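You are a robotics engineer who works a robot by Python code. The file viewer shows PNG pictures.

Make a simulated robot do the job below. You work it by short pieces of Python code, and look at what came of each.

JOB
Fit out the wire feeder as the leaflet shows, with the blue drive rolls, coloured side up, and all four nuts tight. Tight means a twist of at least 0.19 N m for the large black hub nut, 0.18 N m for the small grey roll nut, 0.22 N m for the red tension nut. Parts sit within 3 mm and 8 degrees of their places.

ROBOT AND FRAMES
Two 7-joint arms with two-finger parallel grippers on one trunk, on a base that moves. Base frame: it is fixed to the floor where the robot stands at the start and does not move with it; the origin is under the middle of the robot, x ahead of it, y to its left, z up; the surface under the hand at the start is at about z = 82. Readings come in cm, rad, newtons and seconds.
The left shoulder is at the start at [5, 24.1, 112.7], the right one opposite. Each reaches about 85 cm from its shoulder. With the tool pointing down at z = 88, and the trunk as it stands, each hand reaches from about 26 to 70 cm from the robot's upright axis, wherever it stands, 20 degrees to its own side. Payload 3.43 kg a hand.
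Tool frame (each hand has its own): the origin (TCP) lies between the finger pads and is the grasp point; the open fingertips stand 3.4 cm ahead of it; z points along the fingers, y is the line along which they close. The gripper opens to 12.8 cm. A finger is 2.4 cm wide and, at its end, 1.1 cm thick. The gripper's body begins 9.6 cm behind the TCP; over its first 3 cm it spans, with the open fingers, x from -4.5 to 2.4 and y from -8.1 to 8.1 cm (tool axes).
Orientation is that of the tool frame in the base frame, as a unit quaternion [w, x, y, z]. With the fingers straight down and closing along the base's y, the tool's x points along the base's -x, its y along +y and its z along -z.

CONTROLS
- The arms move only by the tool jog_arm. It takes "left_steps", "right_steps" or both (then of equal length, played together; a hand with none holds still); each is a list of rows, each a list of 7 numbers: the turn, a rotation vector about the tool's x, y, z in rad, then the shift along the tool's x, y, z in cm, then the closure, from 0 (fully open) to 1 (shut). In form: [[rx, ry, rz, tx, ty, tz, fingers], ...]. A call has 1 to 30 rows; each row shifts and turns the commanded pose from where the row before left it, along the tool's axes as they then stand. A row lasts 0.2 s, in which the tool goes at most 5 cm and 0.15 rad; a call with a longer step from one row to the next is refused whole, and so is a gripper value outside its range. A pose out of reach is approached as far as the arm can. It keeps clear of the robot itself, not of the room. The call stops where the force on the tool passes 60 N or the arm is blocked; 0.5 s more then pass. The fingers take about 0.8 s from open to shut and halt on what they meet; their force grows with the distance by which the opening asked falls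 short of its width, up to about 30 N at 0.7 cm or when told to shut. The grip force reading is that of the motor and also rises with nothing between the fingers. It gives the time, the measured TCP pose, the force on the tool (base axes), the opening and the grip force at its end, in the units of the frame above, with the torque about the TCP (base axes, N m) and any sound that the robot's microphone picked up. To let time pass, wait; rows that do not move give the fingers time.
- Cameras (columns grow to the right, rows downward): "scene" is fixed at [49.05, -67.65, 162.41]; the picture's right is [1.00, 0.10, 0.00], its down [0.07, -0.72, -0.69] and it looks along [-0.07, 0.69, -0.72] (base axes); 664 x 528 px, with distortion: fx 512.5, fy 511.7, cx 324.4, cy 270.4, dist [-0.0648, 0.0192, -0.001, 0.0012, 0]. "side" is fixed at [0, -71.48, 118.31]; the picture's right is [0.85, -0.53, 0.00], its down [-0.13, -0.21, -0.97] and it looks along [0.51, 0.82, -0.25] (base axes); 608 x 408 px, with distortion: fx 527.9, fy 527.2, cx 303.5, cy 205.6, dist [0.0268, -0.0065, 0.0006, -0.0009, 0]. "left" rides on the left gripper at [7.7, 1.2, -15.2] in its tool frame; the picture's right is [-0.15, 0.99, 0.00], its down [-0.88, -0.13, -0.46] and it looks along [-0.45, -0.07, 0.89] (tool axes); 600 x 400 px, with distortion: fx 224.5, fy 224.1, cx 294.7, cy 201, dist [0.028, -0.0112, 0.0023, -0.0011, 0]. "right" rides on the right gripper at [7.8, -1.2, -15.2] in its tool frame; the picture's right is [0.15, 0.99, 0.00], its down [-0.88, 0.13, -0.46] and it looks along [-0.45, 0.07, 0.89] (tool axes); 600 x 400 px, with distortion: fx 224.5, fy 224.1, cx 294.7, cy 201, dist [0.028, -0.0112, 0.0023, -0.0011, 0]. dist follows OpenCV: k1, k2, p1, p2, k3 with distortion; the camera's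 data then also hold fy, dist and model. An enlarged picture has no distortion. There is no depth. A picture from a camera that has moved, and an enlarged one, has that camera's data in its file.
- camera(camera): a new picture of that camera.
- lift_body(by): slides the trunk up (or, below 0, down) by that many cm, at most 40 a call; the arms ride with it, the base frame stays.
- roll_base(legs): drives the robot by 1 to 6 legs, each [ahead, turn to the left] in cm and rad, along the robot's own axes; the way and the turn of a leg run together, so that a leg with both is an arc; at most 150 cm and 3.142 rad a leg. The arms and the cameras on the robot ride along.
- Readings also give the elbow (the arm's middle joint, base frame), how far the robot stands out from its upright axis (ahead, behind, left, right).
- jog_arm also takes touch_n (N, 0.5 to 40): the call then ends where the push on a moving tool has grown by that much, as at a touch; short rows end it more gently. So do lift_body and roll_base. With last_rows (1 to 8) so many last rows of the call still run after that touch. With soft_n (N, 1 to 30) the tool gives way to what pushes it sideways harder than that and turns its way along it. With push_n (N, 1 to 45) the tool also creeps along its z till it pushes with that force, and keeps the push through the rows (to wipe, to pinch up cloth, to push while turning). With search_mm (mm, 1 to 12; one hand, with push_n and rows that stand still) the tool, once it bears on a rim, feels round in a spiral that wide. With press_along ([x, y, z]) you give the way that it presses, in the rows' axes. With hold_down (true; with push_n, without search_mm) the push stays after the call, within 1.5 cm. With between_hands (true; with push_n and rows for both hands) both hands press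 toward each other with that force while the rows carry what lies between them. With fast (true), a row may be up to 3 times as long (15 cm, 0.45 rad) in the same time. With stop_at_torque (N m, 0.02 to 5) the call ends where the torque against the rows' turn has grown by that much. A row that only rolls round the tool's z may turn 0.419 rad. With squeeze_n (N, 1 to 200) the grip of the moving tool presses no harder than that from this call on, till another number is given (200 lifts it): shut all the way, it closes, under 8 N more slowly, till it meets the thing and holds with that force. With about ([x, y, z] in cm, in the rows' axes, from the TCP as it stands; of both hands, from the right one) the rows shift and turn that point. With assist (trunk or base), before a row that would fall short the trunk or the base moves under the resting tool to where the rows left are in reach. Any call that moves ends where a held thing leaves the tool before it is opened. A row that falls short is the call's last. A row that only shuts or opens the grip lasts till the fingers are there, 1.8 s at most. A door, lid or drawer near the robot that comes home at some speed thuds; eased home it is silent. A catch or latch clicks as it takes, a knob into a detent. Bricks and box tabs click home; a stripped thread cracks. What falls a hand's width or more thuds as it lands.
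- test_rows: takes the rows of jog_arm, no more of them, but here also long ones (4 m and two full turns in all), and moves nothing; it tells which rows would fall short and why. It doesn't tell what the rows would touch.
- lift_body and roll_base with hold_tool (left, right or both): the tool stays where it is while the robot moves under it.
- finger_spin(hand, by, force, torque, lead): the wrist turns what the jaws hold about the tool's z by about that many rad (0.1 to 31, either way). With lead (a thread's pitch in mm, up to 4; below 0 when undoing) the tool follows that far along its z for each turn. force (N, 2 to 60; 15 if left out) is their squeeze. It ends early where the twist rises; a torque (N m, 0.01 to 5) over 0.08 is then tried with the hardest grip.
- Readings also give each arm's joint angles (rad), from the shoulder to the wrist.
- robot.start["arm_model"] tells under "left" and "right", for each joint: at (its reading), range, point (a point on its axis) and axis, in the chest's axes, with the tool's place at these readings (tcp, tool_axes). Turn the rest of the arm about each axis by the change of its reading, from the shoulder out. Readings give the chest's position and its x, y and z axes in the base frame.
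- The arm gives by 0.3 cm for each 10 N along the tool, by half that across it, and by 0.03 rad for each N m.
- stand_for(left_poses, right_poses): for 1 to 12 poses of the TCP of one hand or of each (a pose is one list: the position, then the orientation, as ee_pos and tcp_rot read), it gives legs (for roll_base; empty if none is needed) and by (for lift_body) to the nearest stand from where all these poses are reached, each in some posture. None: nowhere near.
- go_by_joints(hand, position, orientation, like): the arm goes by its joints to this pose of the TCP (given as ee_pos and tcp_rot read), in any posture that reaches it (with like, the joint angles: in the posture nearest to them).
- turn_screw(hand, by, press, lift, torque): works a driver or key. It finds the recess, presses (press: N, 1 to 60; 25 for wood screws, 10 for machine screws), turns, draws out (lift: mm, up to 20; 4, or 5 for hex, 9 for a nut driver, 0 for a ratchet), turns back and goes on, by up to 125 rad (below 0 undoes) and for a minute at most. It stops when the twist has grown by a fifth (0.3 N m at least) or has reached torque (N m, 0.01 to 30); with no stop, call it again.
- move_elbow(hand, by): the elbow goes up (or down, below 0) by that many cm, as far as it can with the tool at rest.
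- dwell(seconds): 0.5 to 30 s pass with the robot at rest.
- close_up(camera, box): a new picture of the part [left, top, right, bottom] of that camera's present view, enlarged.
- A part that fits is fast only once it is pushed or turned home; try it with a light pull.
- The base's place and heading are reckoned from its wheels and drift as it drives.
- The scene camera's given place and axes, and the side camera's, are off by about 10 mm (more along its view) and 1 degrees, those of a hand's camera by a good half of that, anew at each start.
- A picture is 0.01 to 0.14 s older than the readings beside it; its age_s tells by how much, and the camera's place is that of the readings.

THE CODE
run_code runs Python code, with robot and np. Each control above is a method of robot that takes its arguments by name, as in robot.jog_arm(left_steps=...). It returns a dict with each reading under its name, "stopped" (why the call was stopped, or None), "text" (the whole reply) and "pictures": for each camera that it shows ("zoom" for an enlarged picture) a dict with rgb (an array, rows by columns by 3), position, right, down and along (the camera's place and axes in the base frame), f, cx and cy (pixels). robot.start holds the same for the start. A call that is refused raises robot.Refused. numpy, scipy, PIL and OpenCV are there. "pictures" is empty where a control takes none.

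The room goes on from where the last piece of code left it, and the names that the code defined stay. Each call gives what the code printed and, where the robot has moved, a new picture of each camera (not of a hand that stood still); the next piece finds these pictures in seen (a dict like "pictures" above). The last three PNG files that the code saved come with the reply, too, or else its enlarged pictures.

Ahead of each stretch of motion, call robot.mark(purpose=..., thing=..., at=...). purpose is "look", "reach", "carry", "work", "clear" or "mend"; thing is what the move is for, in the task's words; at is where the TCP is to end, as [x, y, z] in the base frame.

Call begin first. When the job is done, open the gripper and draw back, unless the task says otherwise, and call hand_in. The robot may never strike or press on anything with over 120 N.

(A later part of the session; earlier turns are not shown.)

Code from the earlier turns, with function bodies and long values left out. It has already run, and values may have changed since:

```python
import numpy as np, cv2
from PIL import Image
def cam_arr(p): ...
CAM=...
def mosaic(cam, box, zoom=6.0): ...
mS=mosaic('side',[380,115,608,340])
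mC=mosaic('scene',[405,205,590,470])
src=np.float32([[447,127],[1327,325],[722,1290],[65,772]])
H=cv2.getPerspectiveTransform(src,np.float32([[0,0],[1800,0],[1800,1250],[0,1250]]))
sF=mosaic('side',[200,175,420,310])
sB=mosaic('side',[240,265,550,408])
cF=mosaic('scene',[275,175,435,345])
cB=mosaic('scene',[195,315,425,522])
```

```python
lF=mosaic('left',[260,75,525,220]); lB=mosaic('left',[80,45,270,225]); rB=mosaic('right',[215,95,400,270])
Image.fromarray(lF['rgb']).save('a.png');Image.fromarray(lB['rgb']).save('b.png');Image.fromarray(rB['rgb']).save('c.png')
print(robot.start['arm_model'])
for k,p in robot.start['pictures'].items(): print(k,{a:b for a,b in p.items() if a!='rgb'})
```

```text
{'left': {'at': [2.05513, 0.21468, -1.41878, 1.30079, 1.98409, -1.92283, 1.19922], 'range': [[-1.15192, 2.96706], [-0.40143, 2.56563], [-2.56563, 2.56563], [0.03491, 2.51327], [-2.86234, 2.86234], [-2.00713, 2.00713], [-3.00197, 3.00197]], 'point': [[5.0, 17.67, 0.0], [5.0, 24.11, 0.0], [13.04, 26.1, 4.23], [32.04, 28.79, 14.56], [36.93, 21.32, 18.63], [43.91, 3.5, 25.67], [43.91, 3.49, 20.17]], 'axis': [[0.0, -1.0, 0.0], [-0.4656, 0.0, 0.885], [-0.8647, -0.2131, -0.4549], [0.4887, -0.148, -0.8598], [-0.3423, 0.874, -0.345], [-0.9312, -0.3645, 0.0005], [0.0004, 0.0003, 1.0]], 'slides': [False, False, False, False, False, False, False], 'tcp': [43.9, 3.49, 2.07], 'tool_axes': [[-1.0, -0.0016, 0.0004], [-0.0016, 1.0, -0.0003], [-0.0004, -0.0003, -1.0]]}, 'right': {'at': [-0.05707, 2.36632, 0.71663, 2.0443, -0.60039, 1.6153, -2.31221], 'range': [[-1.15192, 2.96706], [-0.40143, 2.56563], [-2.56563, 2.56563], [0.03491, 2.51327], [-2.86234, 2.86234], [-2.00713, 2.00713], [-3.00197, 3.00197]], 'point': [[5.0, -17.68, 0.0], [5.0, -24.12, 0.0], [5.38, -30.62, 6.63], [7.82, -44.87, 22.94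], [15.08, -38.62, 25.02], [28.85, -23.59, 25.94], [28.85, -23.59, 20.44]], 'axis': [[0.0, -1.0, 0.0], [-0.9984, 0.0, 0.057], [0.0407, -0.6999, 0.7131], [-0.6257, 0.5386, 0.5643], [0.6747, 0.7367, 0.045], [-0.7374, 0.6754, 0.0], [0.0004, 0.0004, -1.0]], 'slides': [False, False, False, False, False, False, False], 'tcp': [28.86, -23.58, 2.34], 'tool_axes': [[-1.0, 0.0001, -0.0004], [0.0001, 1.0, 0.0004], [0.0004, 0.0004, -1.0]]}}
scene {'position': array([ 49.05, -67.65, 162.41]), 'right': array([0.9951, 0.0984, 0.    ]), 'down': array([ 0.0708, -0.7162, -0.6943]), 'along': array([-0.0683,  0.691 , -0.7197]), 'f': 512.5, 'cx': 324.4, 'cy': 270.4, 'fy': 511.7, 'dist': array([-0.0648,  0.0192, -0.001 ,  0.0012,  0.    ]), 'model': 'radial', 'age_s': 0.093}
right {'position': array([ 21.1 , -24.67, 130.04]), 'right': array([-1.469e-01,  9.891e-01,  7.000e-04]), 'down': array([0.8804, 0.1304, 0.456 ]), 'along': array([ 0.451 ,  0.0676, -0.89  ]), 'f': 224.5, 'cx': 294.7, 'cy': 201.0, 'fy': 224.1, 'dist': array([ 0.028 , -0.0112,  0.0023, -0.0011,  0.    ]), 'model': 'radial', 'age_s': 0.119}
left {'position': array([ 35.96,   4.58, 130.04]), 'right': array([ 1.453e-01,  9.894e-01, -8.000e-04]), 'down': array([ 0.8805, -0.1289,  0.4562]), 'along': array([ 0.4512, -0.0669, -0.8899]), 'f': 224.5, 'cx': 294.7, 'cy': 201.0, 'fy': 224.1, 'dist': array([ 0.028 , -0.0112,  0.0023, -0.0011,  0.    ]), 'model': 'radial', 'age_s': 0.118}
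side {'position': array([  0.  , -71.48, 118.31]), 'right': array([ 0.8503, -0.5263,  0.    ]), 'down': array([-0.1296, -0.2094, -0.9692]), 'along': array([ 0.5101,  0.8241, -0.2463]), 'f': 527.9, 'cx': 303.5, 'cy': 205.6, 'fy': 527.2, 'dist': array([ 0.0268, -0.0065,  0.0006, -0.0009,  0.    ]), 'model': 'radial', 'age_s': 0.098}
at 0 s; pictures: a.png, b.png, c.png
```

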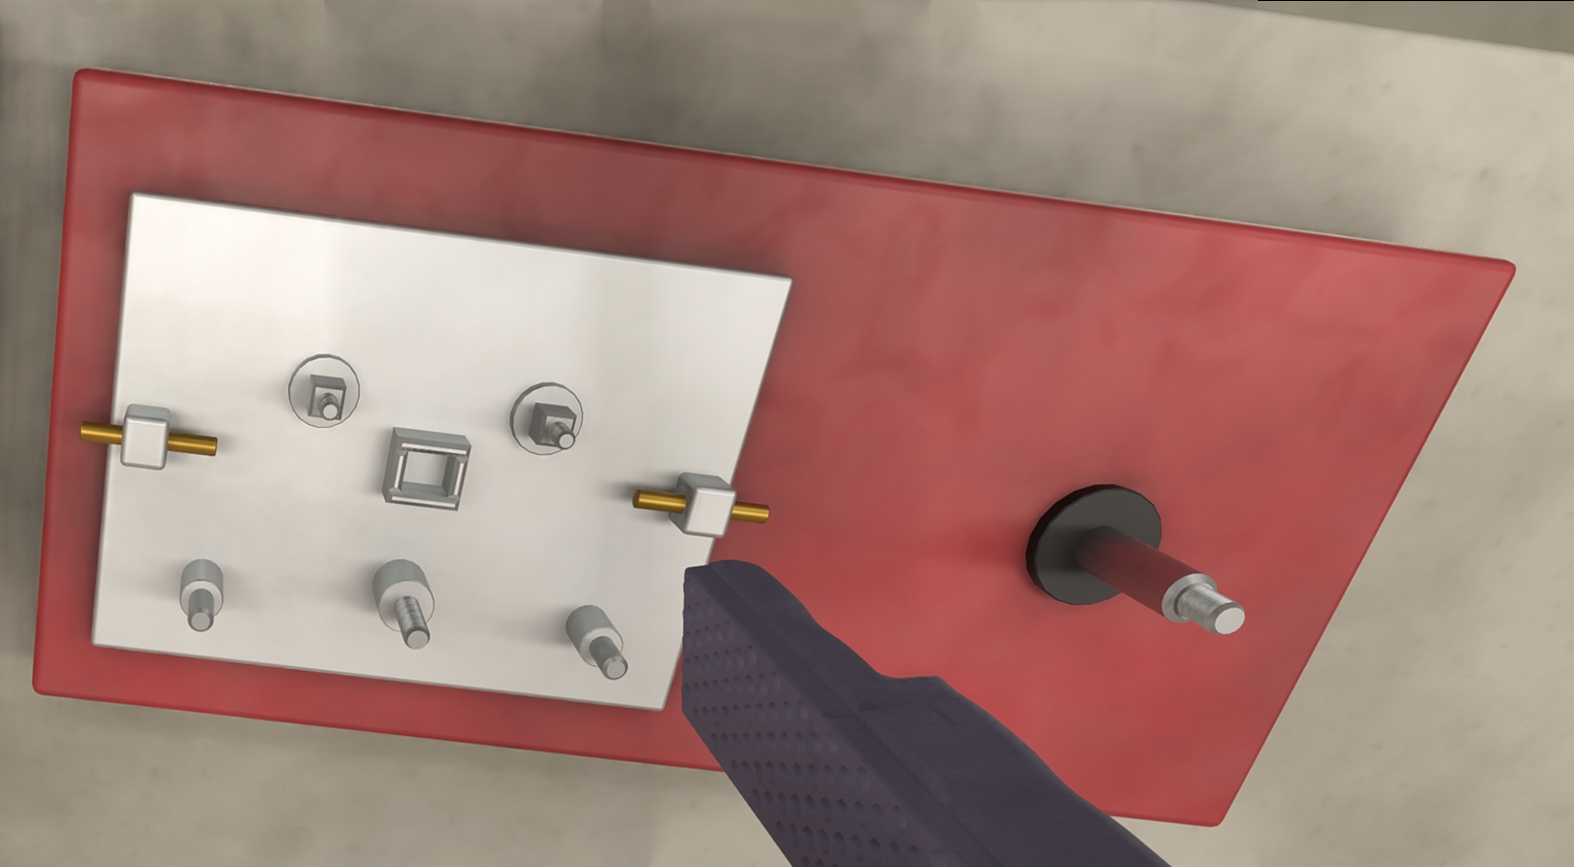

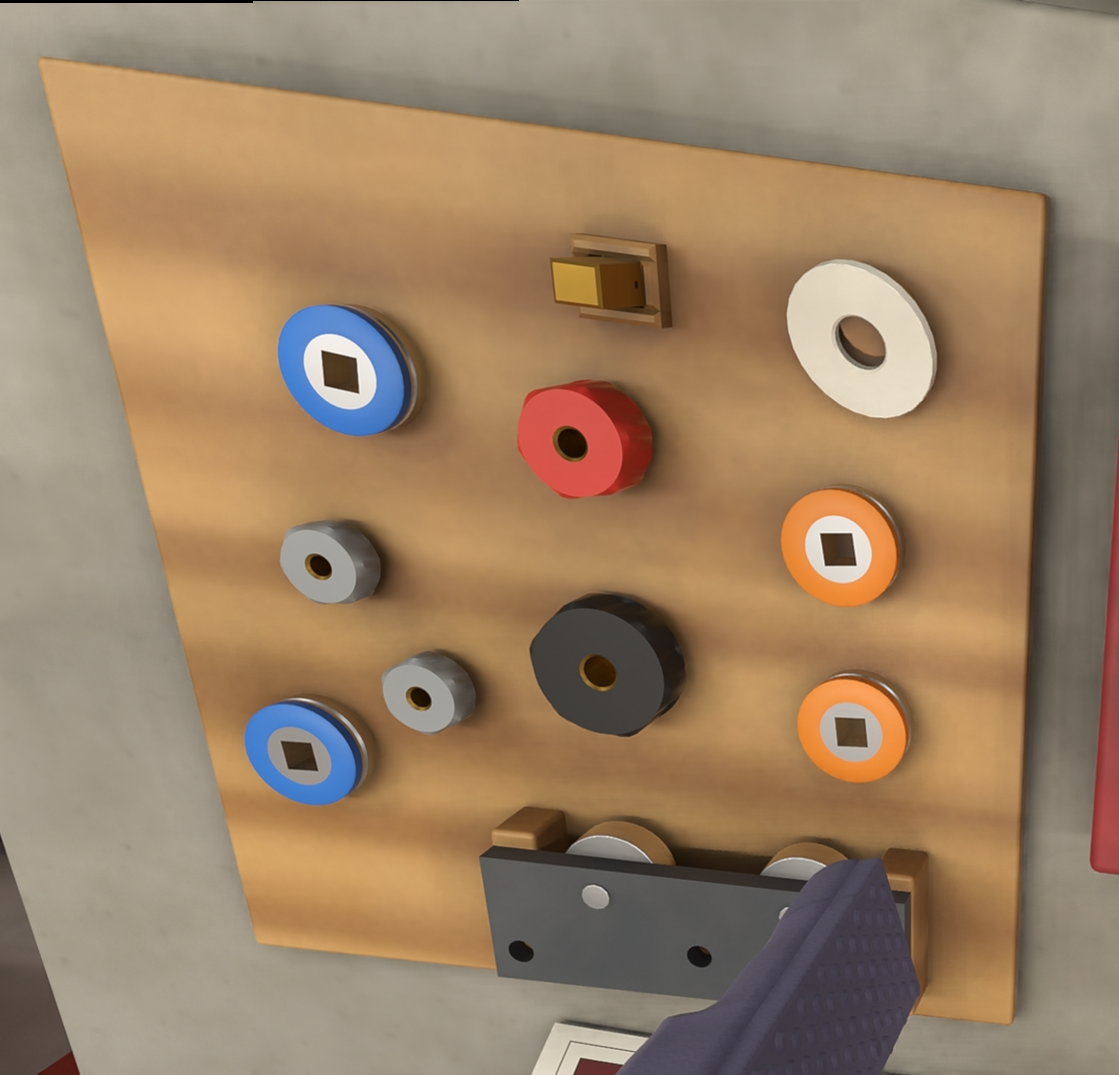

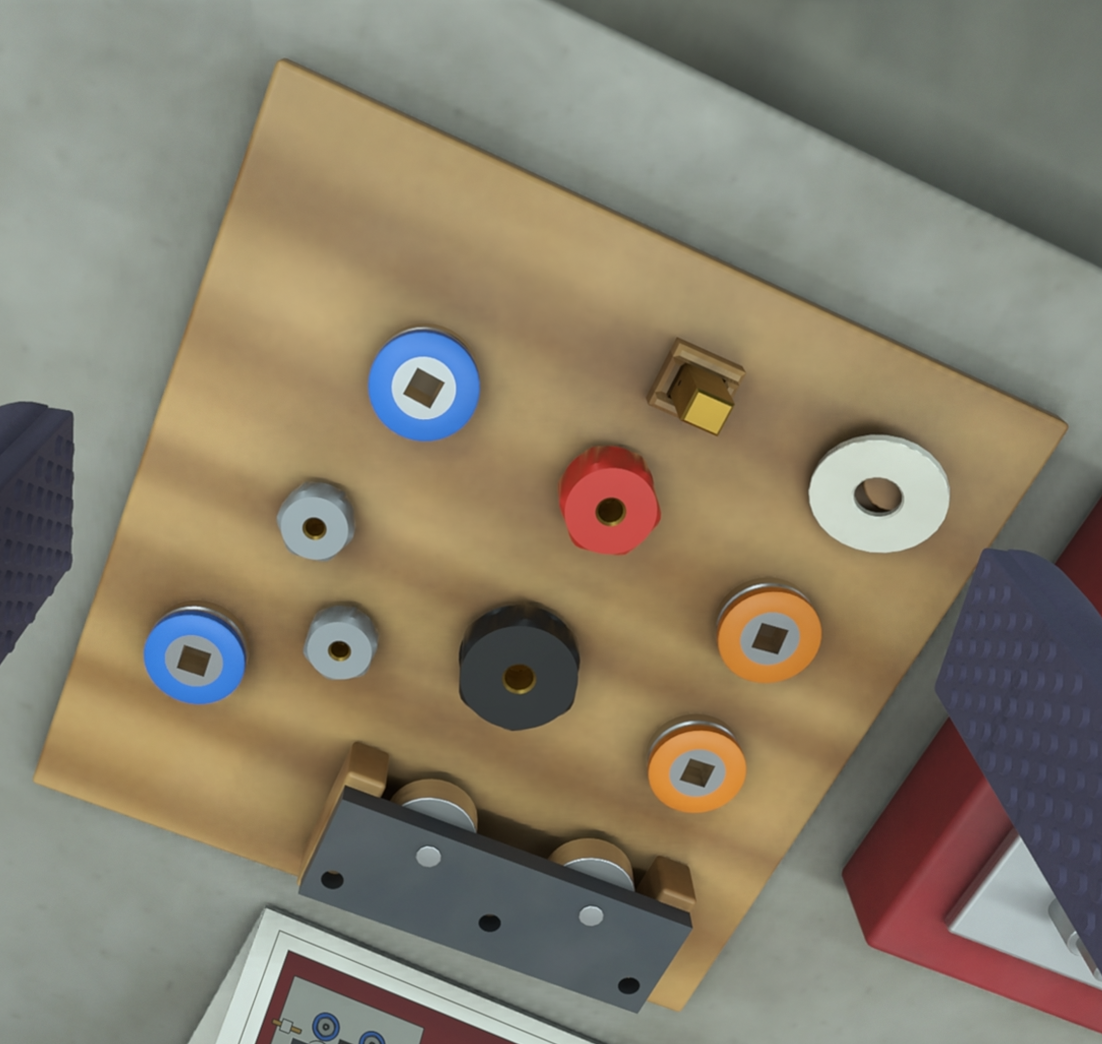

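```python
from scipy.spatial.transform import Rotation as Rot
from scipy.optimize import least_squares
np.set_printoptions(precision=3,suppress=True,linewidth=150)
IM=dict(sF=sF,sB=sB,mS=mS,cF=cF,cB=cB,mC=mC,lF=lF,lB=lB,rB=rB)
VIEW=dict(sF='side',sB='side',mS='side',cF='scene',cB='scene',mC='scene',lF='L0',lB='L0',rB='R0')
OBS={
'spindle':dict(sF=(362,66),cF=(622,72),lF=(1229,618)),
'pinA':dict(sF=(608,227),cF=(625,406),lF=(614,667)),
'stud':dict(sF=(652,249),cF=(559,502),lF=(417,637)),
'pinB':dict(sF=(739,337),cF=(520,657),lF=(200,620)),
'shaft1':dict(sF=(436,291),cF=(419,436),lF=(566,440)),
'shaft2':dict(sF=(493,354),cF=(356,567),lF=(329,410)),
'c1':dict(sF=(247,339),cF=(343,359),lF=(791,279)),
'c2':dict(sF=(383,543),cF=(154,722),lF=(133,194)),
'c3':dict(sF=(869,490),cF=(569,833),lF=(93,644)),
'c4':dict(cF=(713,444),lF=(664,709)),
'red':dict(sB=(542,352),cB=(561,417),lB=(570,442),rB=(610,511)),
'black':dict(sB=(848,326),cB=(802,503),lB=(597,672),rB=(519,678)),
'grey1':dict(sB=(934,555),cB=(608,765),lB=(318,566),rB=(314,528)),
'grey2':dict(sB=(1058,465),cB=(788,730),lB=(418,698),rB=(339,650)),
'blue1':dict(sB=(618,578),cB=(423,650),lB=(340,372),rB=(424,388)),
'blue2':dict(sB=(1303,576),cB=(830,936),lB=(299,755),rB=(194,661)),
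'or1':dict(sB=(526,243),cB=(736,255),lB=(838,549),rB=(770,638)),
'or2':dict(sB=(755,208),cB=(934,305),lB=(851,732),rB=(697,773)),
'h1':dict(sB=(1052,74),cB=(1245,314),rB=(628,985)),
'h2':dict(sB=(1160,171),cB=(1171,488),lB=(699,956),rB=(489,923)),
'h3':dict(sB=(1331,278),cB=(1133,694),lB=(521,951),rB=(332,879)),
'riv1':dict(sB=(1018,123),cB=(1133,367),rB=(591,916)),
'riv2':dict(sB=(1161,235),cB=(1068,569),lB=(595,896),rB=(428,856)),
'guide':dict(sB=(325,320),cB=(428,322),lB=(575,282),rB=(707,413)),
'washer':dict(sB=(270,265),cB=(553,182),lB=(860,342),rB=(878,497)),
'spool':dict(mS=(146,538),mC=(797,212),sF=(1224,179)),
}
def orth(R):
    U,_,V=np.linalg.svd(R); return U@V
NOM={}
for k,v in VIEW.items():
    p,R=cam_arr(IM[k]); NOM[v]=(p,orth(R))
def proj(P,pose,im):
    q=(np.atleast_2d(P)-pose[0])@pose[1].T
    return np.c_[im['f']*q[:,0]/q[:,2]+im['cx'],im['f']*q[:,1]/q[:,2]+im['cy']]
def ray(uv,pose,im):
    d=np.array([(uv[0]-im['cx'])/im['f'],(uv[1]-im['cy'])/im['f'],1.])@pose[1]
    return pose[0],d/np.linalg.norm(d)
def tri(rays):
    A=np.zeros((3,3));b=np.zeros(3)
    for o,d in rays:
        M=np.eye(3)-np.outer(d,d);A+=M;b+=M@o
    return np.linalg.solve(A,b)
names=list(OBS); views=list(NOM)
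P0=np.array([tri([ray(uv,NOM[VIEW[k]],IM[k]) for k,uv in OBS[n].items()]) for n in names])
def poses_of(x):
    return {v:(NOM[v][0]+x[6*i:6*i+3],NOM[v][1]@Rot.from_rotvec(x[6*i+3:6*i+6]).as_matrix().T) for i,v in enumerate(views)}
def res(x):
    ps=poses_of(x);P=x[24:].reshape(-1,3);r=[]
    for n,p in zip(names,P):
        for k,uv in OBS[n].items(): r+=list(proj(p,ps[VIEW[k]],IM[k])[0]-uv)
    for i,v in enumerate(views):
        s=1 if v in('side','scene') else .55
        r+=list(x[6*i:6*i+3]/(0.7*s))+list(x[6*i+3:6*i+6]/(0.012*s))
    return np.array(r)
s=least_squares(res,np.r_[np.zeros(24),P0.ravel()],loss='soft_l1')
POSE=poses_of(s.x);PT=dict(zip(names,s.x[24:].reshape(-1,3)))
for i,v in enumerate(views):print(v,s.x[6*i:6*i+3],np.degrees(s.x[6*i+3:6*i+6]))
for n in names: print(n,PT[n],[ (k,np.round(proj(PT[n],POSE[VIEW[k]],IM[k])[0]-uv,1).tolist()) for k,uv in OBS[n].items()])
```

```text
side [ 0.086  0.267 -0.245] [ 0.289 -0.297 -0.521]
scene [-0.85  -0.172  0.74 ] [ 1.737 -0.234 -1.316]
L0 [-0.156  0.074  0.295] [-0.047  0.305  0.28 ]
R0 [ 0.416 -0.101 -0.565] [-0.657  0.179  0.157]
spindle [53.725 31.596 94.06 ] [('sF', [0.5, 0.1]), ('cF', [-0.4, 0.2]), ('lF', [0.2, 0.1])]
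pinA [54.007 14.809 91.551] [('sF', [0.2, -0.0]), ('cF', [-1.2, 0.6]), ('lF', [0.5, 0.7])]
stud [51.744  8.663 92.497] [('sF', [-0.5, 0.7]), ('cF', [-0.1, -0.6]), ('lF', [-0.4, 0.8])]
pinB [50.647  2.216 91.479] [('sF', [0.1, -0.2]), ('cF', [0.1, 0.2]), ('lF', [0.1, -0.3])]
shaft1 [46.85  13.656 90.686] [('sF', [0.2, 0.3]), ('cF', [0.1, -0.7]), ('lF', [-0.2, -0.2])]
shaft2 [45.011  6.836 90.66 ] [('sF', [0.8, 0.2]), ('cF', [-0.6, -0.4]), ('lF', [0.2, -0.0])]
c1 [43.74  21.131 87.7  ] [('sF', [-0.2, 0.1]), ('cF', [0.7, -0.3]), ('lF', [-0.3, -0.2])]
c2 [38.627  1.939 87.542] [('sF', [0.2, -0.7]), ('cF', [0.4, 1.8]), ('lF', [0.3, -0.8])]
c3 [52.522 -1.778 87.571] [('sF', [0.4, 0.3]), ('cF', [-0.8, -0.4]), ('lF', [0.1, 0.5])]
c4 [57.627 17.521 87.645] [('cF', [0.8, -0.5]), ('lF', [-0.3, -0.8])]
red [ 38.087 -17.914  85.583] [('sB', [-0.9, 0.0]), ('cB', [-0.2, 0.8]), ('lB', [-0.3, 1.1]), ('rB', [0.5, 0.6])]
black [ 45.345 -19.946  85.179] [('sB', [-0.2, 0.0]), ('cB', [0.0, 0.0]), ('lB', [0.1, -0.2]), ('rB', [-0.4, 0.4])]
grey1 [ 40.67  -28.145  84.709] [('sB', [0.3, 0.2]), ('cB', [-0.0, -0.3]), ('lB', [-0.2, -0.2]), ('rB', [0.2, 0.0])]
grey2 [ 45.457 -26.744  84.708] [('sB', [0.3, 0.1]), ('cB', [-0.3, -0.2]), ('lB', [0.0, -0.2]), ('rB', [0.1, 0.3])]
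blue1 [ 35.07  -24.949  84.347] [('sB', [0.1, 0.2]), ('cB', [0.6, -0.5]), ('lB', [-0.1, -0.7]), ('rB', [-0.3, 0.0])]
blue2 [ 46.991 -32.201  84.276] [('sB', [-0.1, 0.3]), ('cB', [0.0, -0.6]), ('lB', [-0.1, 0.7]), ('rB', [-0.5, -0.3])]
or1 [ 42.61  -10.85   84.405] [('sB', [0.1, -0.1]), ('cB', [-0.2, 0.1]), ('lB', [0.3, -0.2]), ('rB', [-0.3, 0.2])]
or2 [ 48.864 -12.208  84.39 ] [('sB', [0.1, -0.1]), ('cB', [0.3, -0.2]), ('lB', [0.0, -0.3]), ('rB', [-0.1, -0.3])]
h1 [ 58.127 -13.271  86.488] [('sB', [0.3, 0.1]), ('cB', [-0.2, -0.1]), ('rB', [0.2, 0.0])]
h2 [ 55.864 -19.413  86.451] [('sB', [-0.1, -0.3]), ('cB', [0.4, 0.3]), ('lB', [-0.1, -0.0]), ('rB', [0.3, -0.5])]
h3 [ 54.757 -25.868  86.401] [('sB', [-0.0, -0.2]), ('cB', [0.1, 0.4]), ('lB', [0.0, -0.4]), ('rB', [0.3, 0.2])]
riv1 [ 54.78  -15.486  86.589] [('sB', [-0.1, -0.1]), ('cB', [0.2, -0.1]), ('rB', [-0.2, -0.3])]
riv2 [ 52.952 -22.28   86.526] [('sB', [-0.1, -0.1]), ('cB', [0.2, 0.2]), ('lB', [-0.1, -0.1]), ('rB', [0.2, -0.1])]
guide [ 33.807 -15.604  86.539] [('sB', [-0.0, -0.8]), ('cB', [-1.5, 1.5]), ('lB', [0.7, 1.0]), ('rB', [0.1, -0.5])]
washer [36.557 -8.423 84.332] [('sB', [-0.5, 0.3]), ('cB', [0.5, -0.3]), ('lB', [-0.5, 0.2]), ('rB', [-0.0, 0.1])]
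spool [90.893 24.801 86.373] [('mS', [-0.4, 0.3]), ('mC', [0.3, 0.7]), ('sF', [-0.2, -0.9])]
at 0 s; pictures: none, as the robot has not moved
```

```python
cAll=mosaic('scene',[0,0,664,528],zoom=2.0); sAll=mosaic('side',[0,0,608,408],zoom=2.0); lAll=mosaic('left',[0,0,600,400],zoom=2.0)
Image.fromarray(cAll['rgb']).save('a.png');Image.fromarray(sAll['rgb']).save('b.png');Image.fromarray(lAll['rgb']).save('c.png')
```

```text
at 0 s; pictures: a.png, b.png, c.png
```

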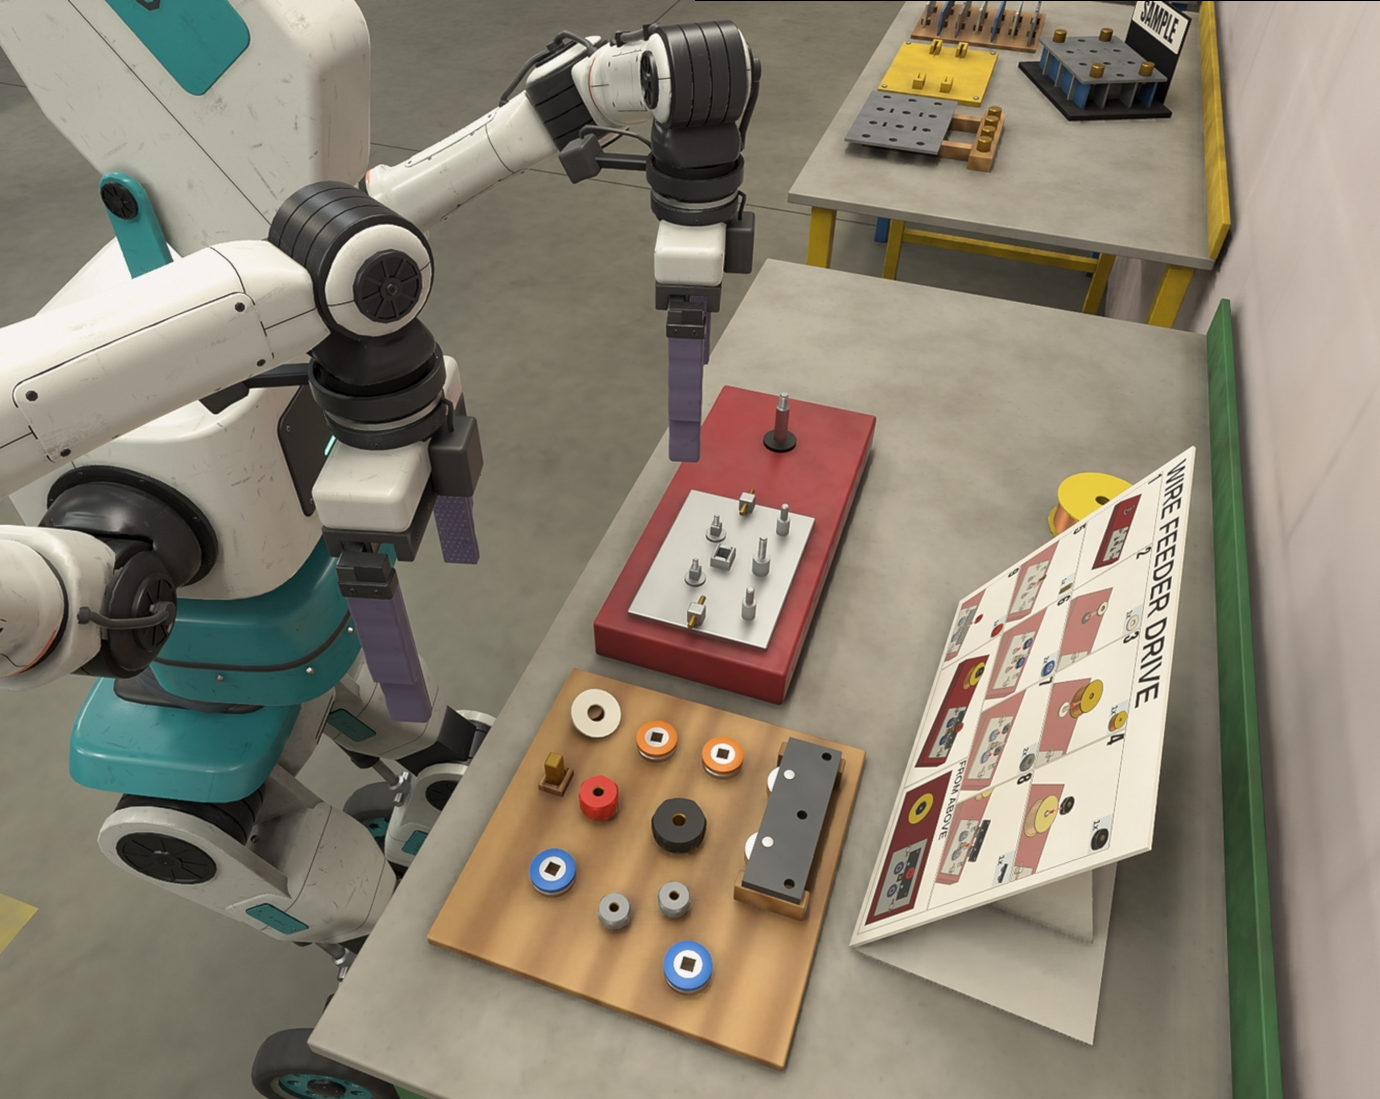

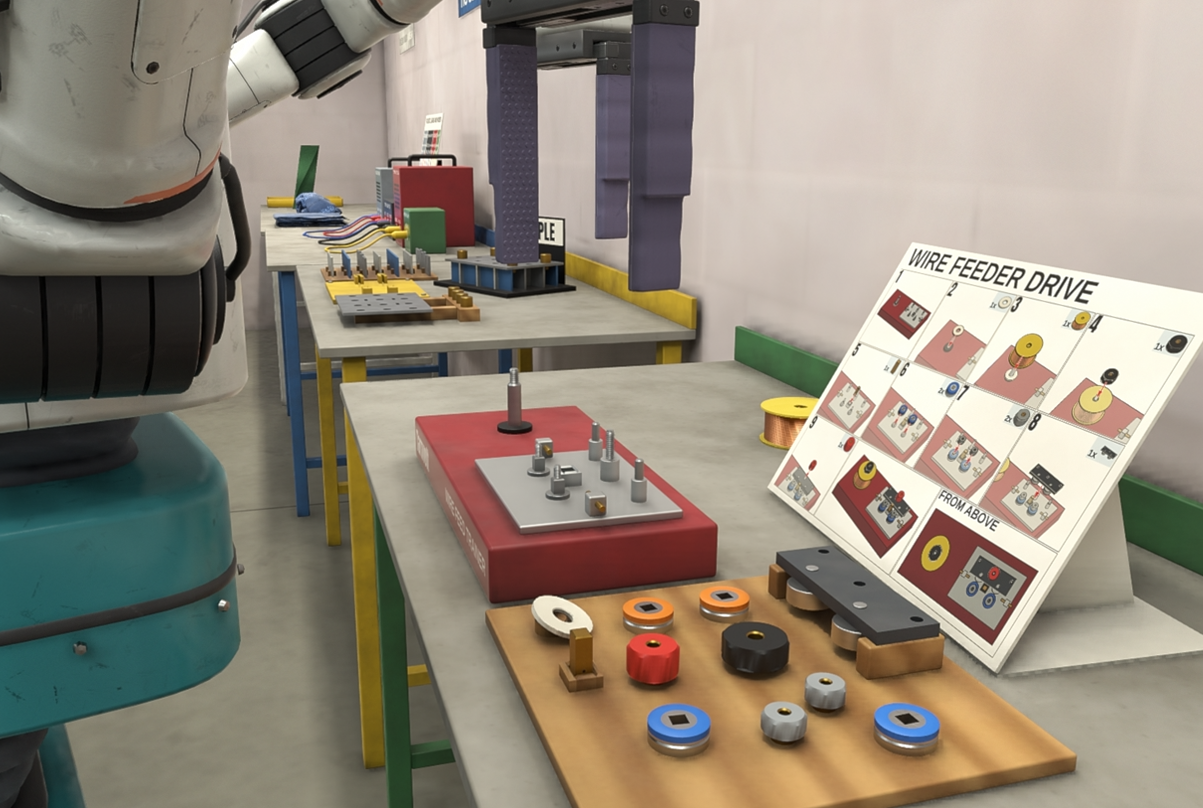

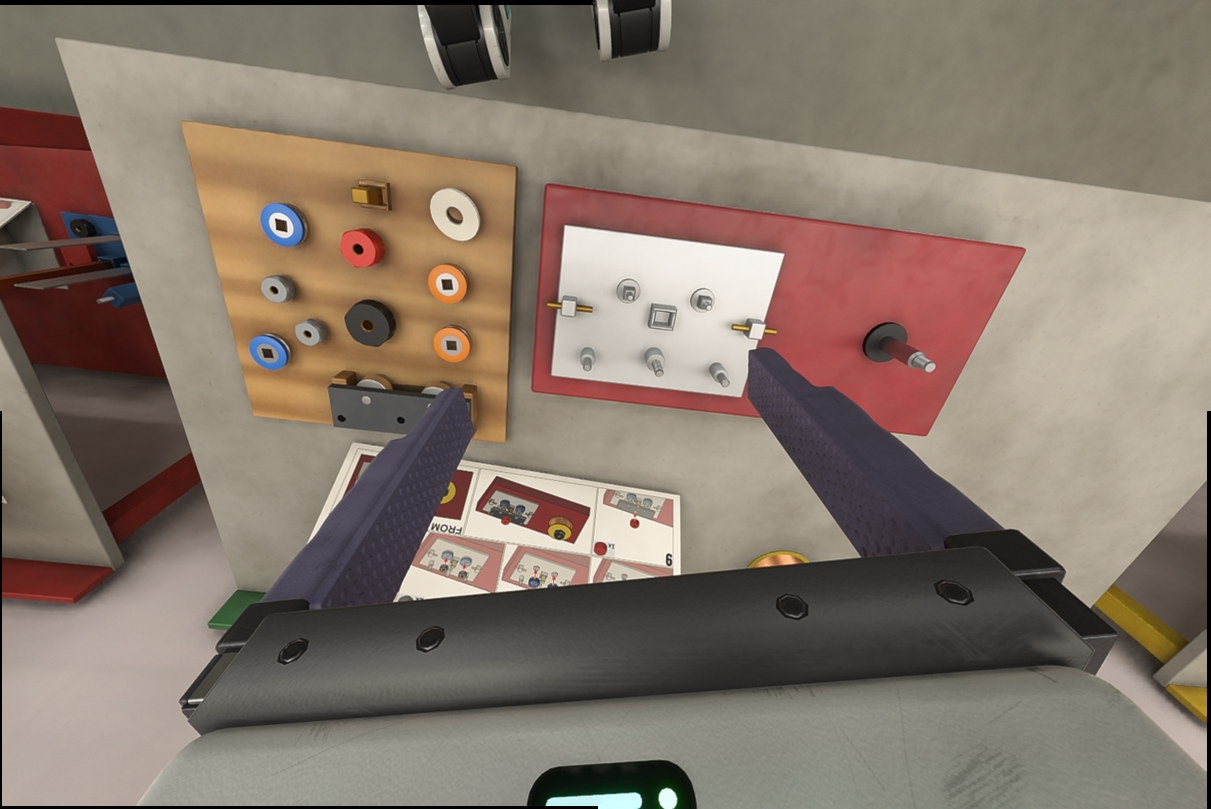

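```python
def onz(uv,pose,im,z):
    o,d=ray(uv,pose,im); return o+d*(z-o[2])/d[2]
SC=POSE['scene'];SD=POSE['side']
print('table far front',tri([ray((768,259),SC,cAll),ray((340,384),SD,sAll)]))
print('table far back',tri([ray((1206,336),SC,cAll),ray((735,359),SD,sAll)]))
print('table near front',tri([ray((307,1043),SC,cAll),ray((56,38),POSE['L0'],lAll)]))
print('table2 front',tri([ray((789,194),SC,cAll),ray((319,349),SD,sAll)]))
print('leaf TL',tri([ray((1192,448),SC,cAll),ray((912,243),SD,sAll)]))
print('leaf BL',tri([ray((958,601),SC,cAll),ray((768,488),SD,sAll)]))
print('leaf BR',tri([ray((851,944),SC,cAll),ray((996,670),SD,sAll)]))
print('leaf TR',onz((1149,848),SC,cAll,105))
print('belly screw',tri([ray((311,670),SC,cAll),ray((224,605),SD,sAll)]),tri([ray((351,629),SC,cAll),ray((241,569),SD,sAll)]))
print('leg front far',onz((400,808),SD,sAll,20))
# spool size
for uv in [(24,538),(125,510),(125,570)]: print(onz(uv,SD,mS,86.37)-PT['spool'])
for uv in [(661,192),(750,128)]: print(onz(uv,SC,mC,86.37)-PT['spool'])
def quat(R):
    q=Rot.from_matrix(R).as_quat(); return [float(q[3]),float(q[0]),float(q[1]),float(q[2])]
def Rq(q): return Rot.from_quat([q[1],q[2],q[3],q[0]]).as_matrix()
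RD=np.diag([-1.,1,-1])
def Rz(d): return Rot.from_euler('z',d,degrees=True).as_matrix()
def Ry(d): return Rot.from_euler('y',d,degrees=True).as_matrix()
def Rx(d): return Rot.from_euler('x',d,degrees=True).as_matrix()
def Rdown(yaw,tilt=0): return Rz(yaw)@Ry(-tilt)@RD   # tilt>0: fingers point forward
for tilt in [0,20,30,45,60,75]:
    R=Rdown(0,tilt); p=np.array([90.9,24.8,84.3])-R[:,2]*1.5
    r=robot.stand_for(left_poses=[list(p)+quat(R)]); print(tilt,R[:,2],r['text'])
```

```text
table far front [52.019 86.843 82.016]
table far back [116.383  68.557  82.377]
table near front [ 18.144 -39.425  81.363]
table2 front [ 55.295 106.917  84.011]
leaf TL [ 87.93    6.069 108.339]
leaf BL [73.574 11.045 82.413]
leaf BR [ 60.156 -28.659  82.271]
leaf TR [ 75.932 -31.806 105.   ]
belly screw [ 11.927 -11.925  92.411] [14.078 -6.96  92.46 ]
leg front far [50.306 65.097 20.   ]
[-4.317  2.755 -0.003]
[ 2.839  4.374 -0.003]
[-4.437 -3.591 -0.003]
[-4.984  0.808 -0.003]
[-0.73   5.057 -0.003]
0 [ 0.  0. -1.] legs: [[0.0, 0.983], [27.04, 0.0], [0.0, -2.553]]
by: -10.0
20 [ 0.342  0.    -0.94 ] legs: [[0.0, 0.785], [21.21, 0.0], [0.0, -1.309]]
by: 0.0
30 [ 0.5    0.    -0.866] legs: [[0.0, 0.785], [21.21, 0.0], [0.0, -1.309]]
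by: 0.0
45 [ 0.707  0.    -0.707] legs: [[15.0, 0.0], [0.0, -0.262]]
by: 0.0
60 [ 0.866  0.    -0.5  ] legs: [[15.0, 0.0], [0.0, -0.262]]
by: 0.0
75 [ 0.966  0.    -0.259] legs: [[15.0, 0.0], [0.0, -0.262]]
by: 0.0
at 0 s; pictures: scene, side
```

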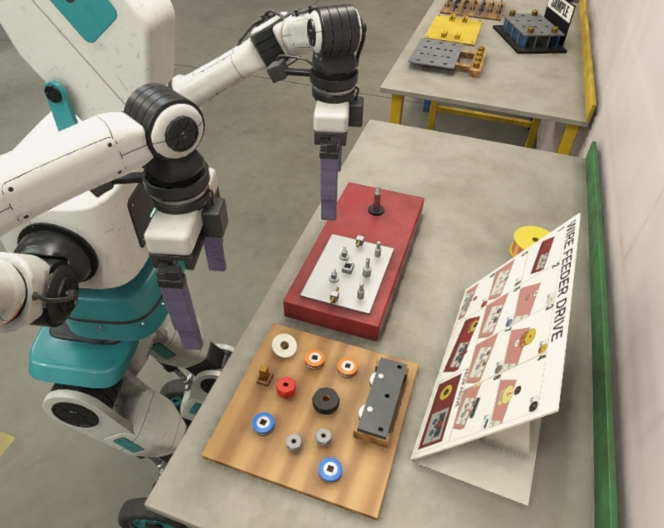

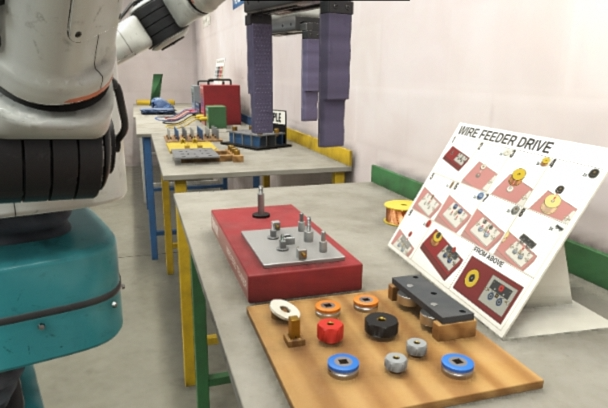

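```python
def crop(im,box,s=3,grid=20,pts=None,lines=None):
    l,t,r,b=[int(v) for v in box]
    M=np.array([[s,0,-l*s+(s-1)/2],[0,s,-t*s+(s-1)/2]],float)
    a=cv2.warpAffine(im['rgb'],M,(int((r-l)*s),int((b-t)*s)),flags=cv2.INTER_CUBIC)
    T=lambda p:(np.asarray(p,float)-[l,t])*s+(s-1)/2
    if grid:
        for x in range((l//grid+1)*grid,r,grid):
            X=int(T((x,0))[0]);cv2.line(a,(X,0),(X,8),(0,255,255),1);cv2.putText(a,str(x),(X-12,20),0,0.38,(0,255,255),1)
            for y in range((t//grid+1)*grid,b,grid):
                Y=int(T((0,y))[1]);a[Y:Y+2,X:X+2]=(0,255,255)
        for y in range((t//grid+1)*grid,b,grid):
            Y=int(T((0,y))[1]);cv2.line(a,(0,Y),(8,Y),(0,255,255),1);cv2.putText(a,str(y),(10,Y+4),0,0.38,(0,255,255),1)
    if pts is not None:
        for p in pts:
            q=T(p); cv2.circle(a,(int(q[0]*16),int(q[1]*16)),24,(0,255,0),-1,cv2.LINE_AA,4)
    if lines is not None:
        for L in lines: cv2.polylines(a,[np.round(T(L)*16).astype(np.int32)],False,(0,255,0),1,cv2.LINE_AA,4)
    return a
def hcat(L):
    h=max(a.shape[0] for a in L); return np.hstack([np.pad(a,((0,h-a.shape[0]),(0,4),(0,0))) for a in L])
def vcat(L):
    w=max(a.shape[1] for a in L); return np.vstack([np.pad(a,((0,4),(0,w-a.shape[1]),(0,0))) for a in L])
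def save(a,n): Image.fromarray(a).save(n)
save(crop(sF,[390,210,780,480],4),'a.png')
save(hcat([crop(sF,[300,50,430,270],4),crop(sB,[160,190,400,510],3)]),'b.png')
save(hcat([crop(cF,[310,420,490,660],4),crop(lF,[280,340,600,530],3)]),'c.png')
```

```text
at 0 s; pictures: a.png, b.png, c.png
```

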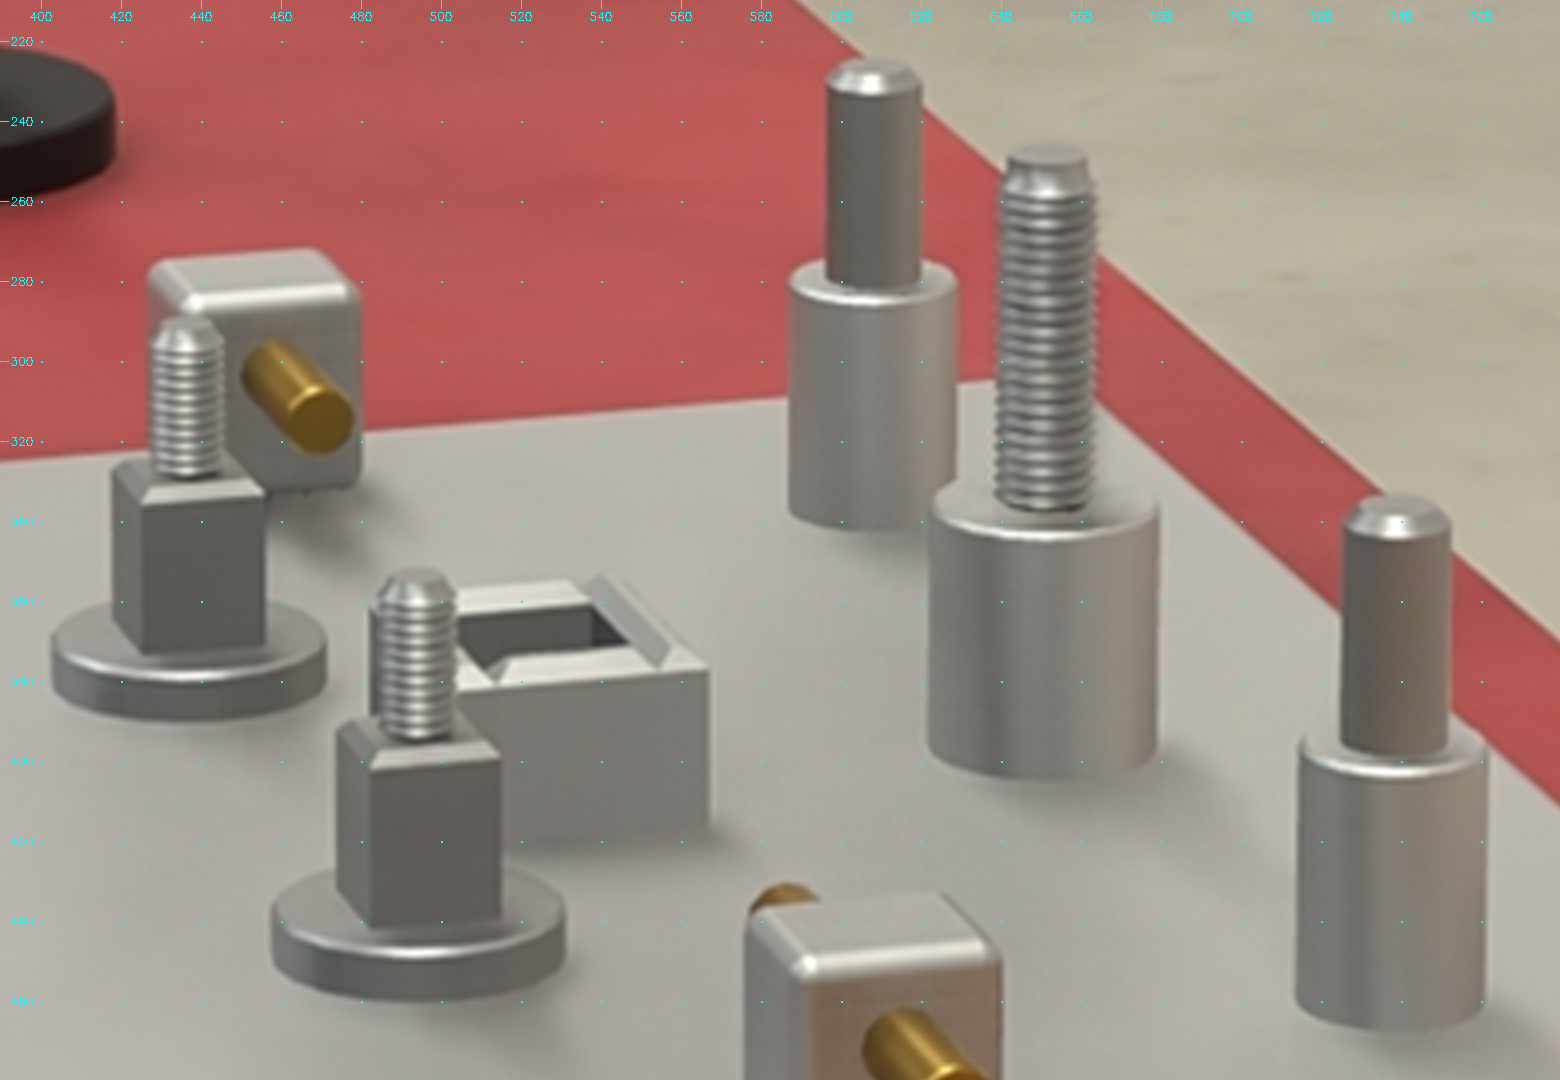

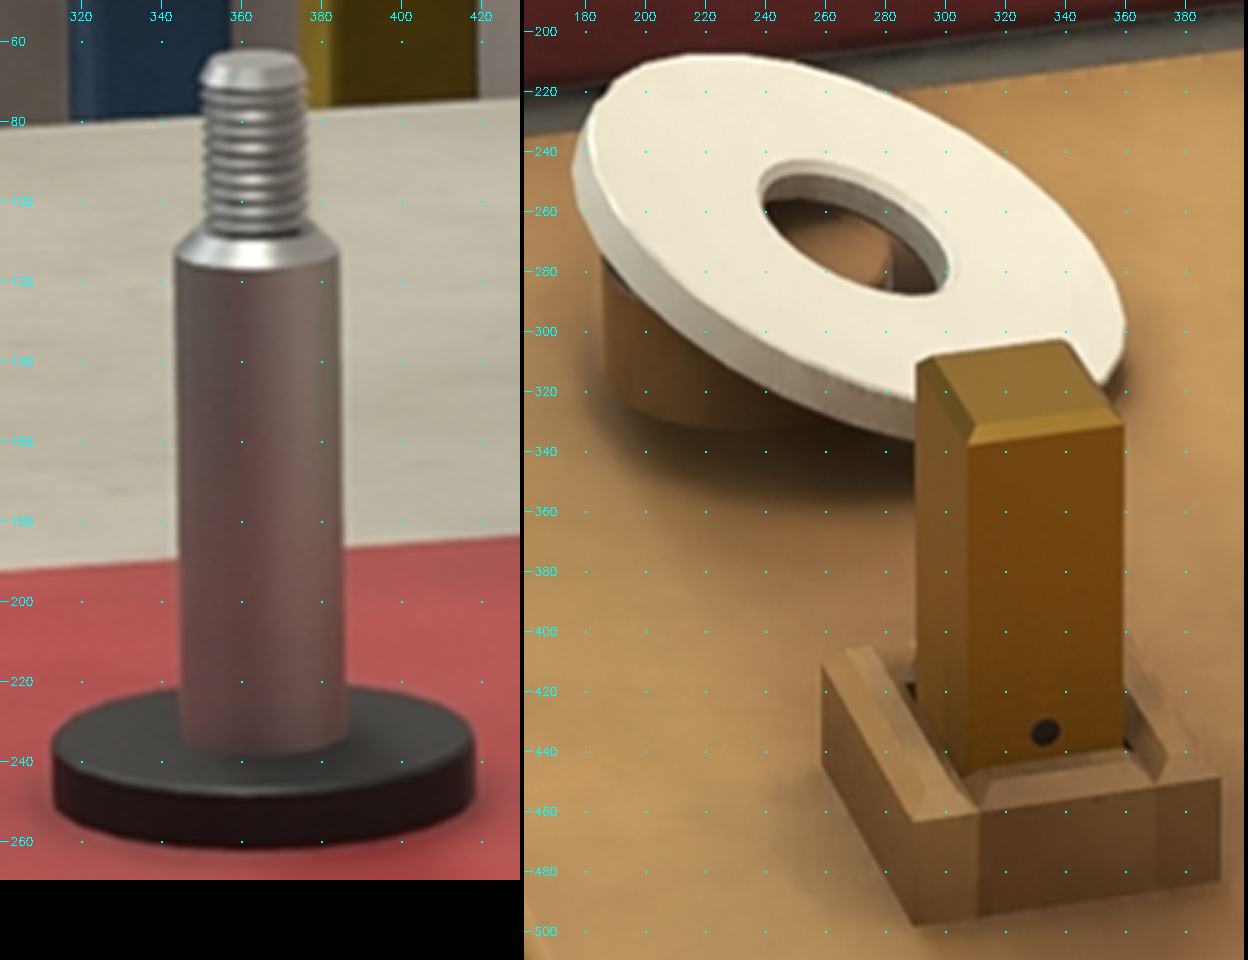

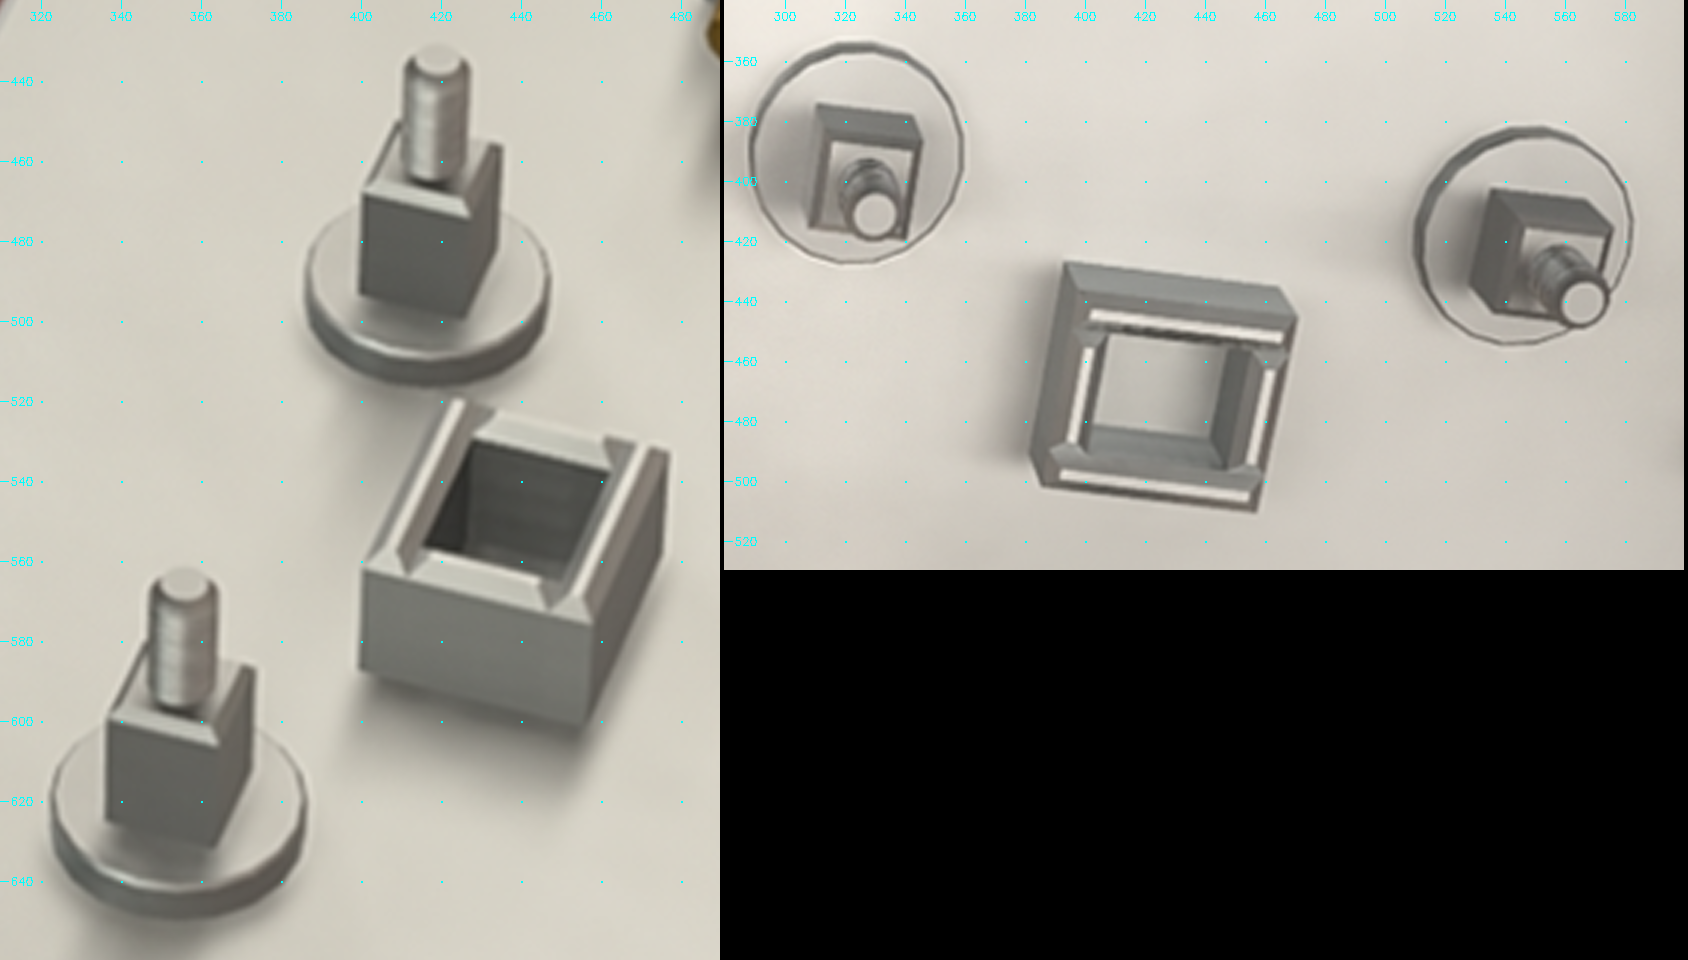

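```python
lG=mosaic('left',[190,150,440,260]); rG=mosaic('right',[180,145,430,255]); sG=mosaic('side',[235,0,365,155]); cGl=mosaic('scene',[300,135,360,230]); cGr=mosaic('scene',[150,230,240,360])
save(crop(lG,[0,0,1500,660],1.2,50),'a.png');save(crop(rG,[0,0,1500,660],1.2,50),'b.png')
save(hcat([crop(sG,[0,0,780,930],1,50),crop(cGl,[0,0,360,570],1,50),crop(cGr,[0,0,540,780],1,50)]),'c.png')
```

```text
at 0 s; pictures: a.png, b.png, c.png
```

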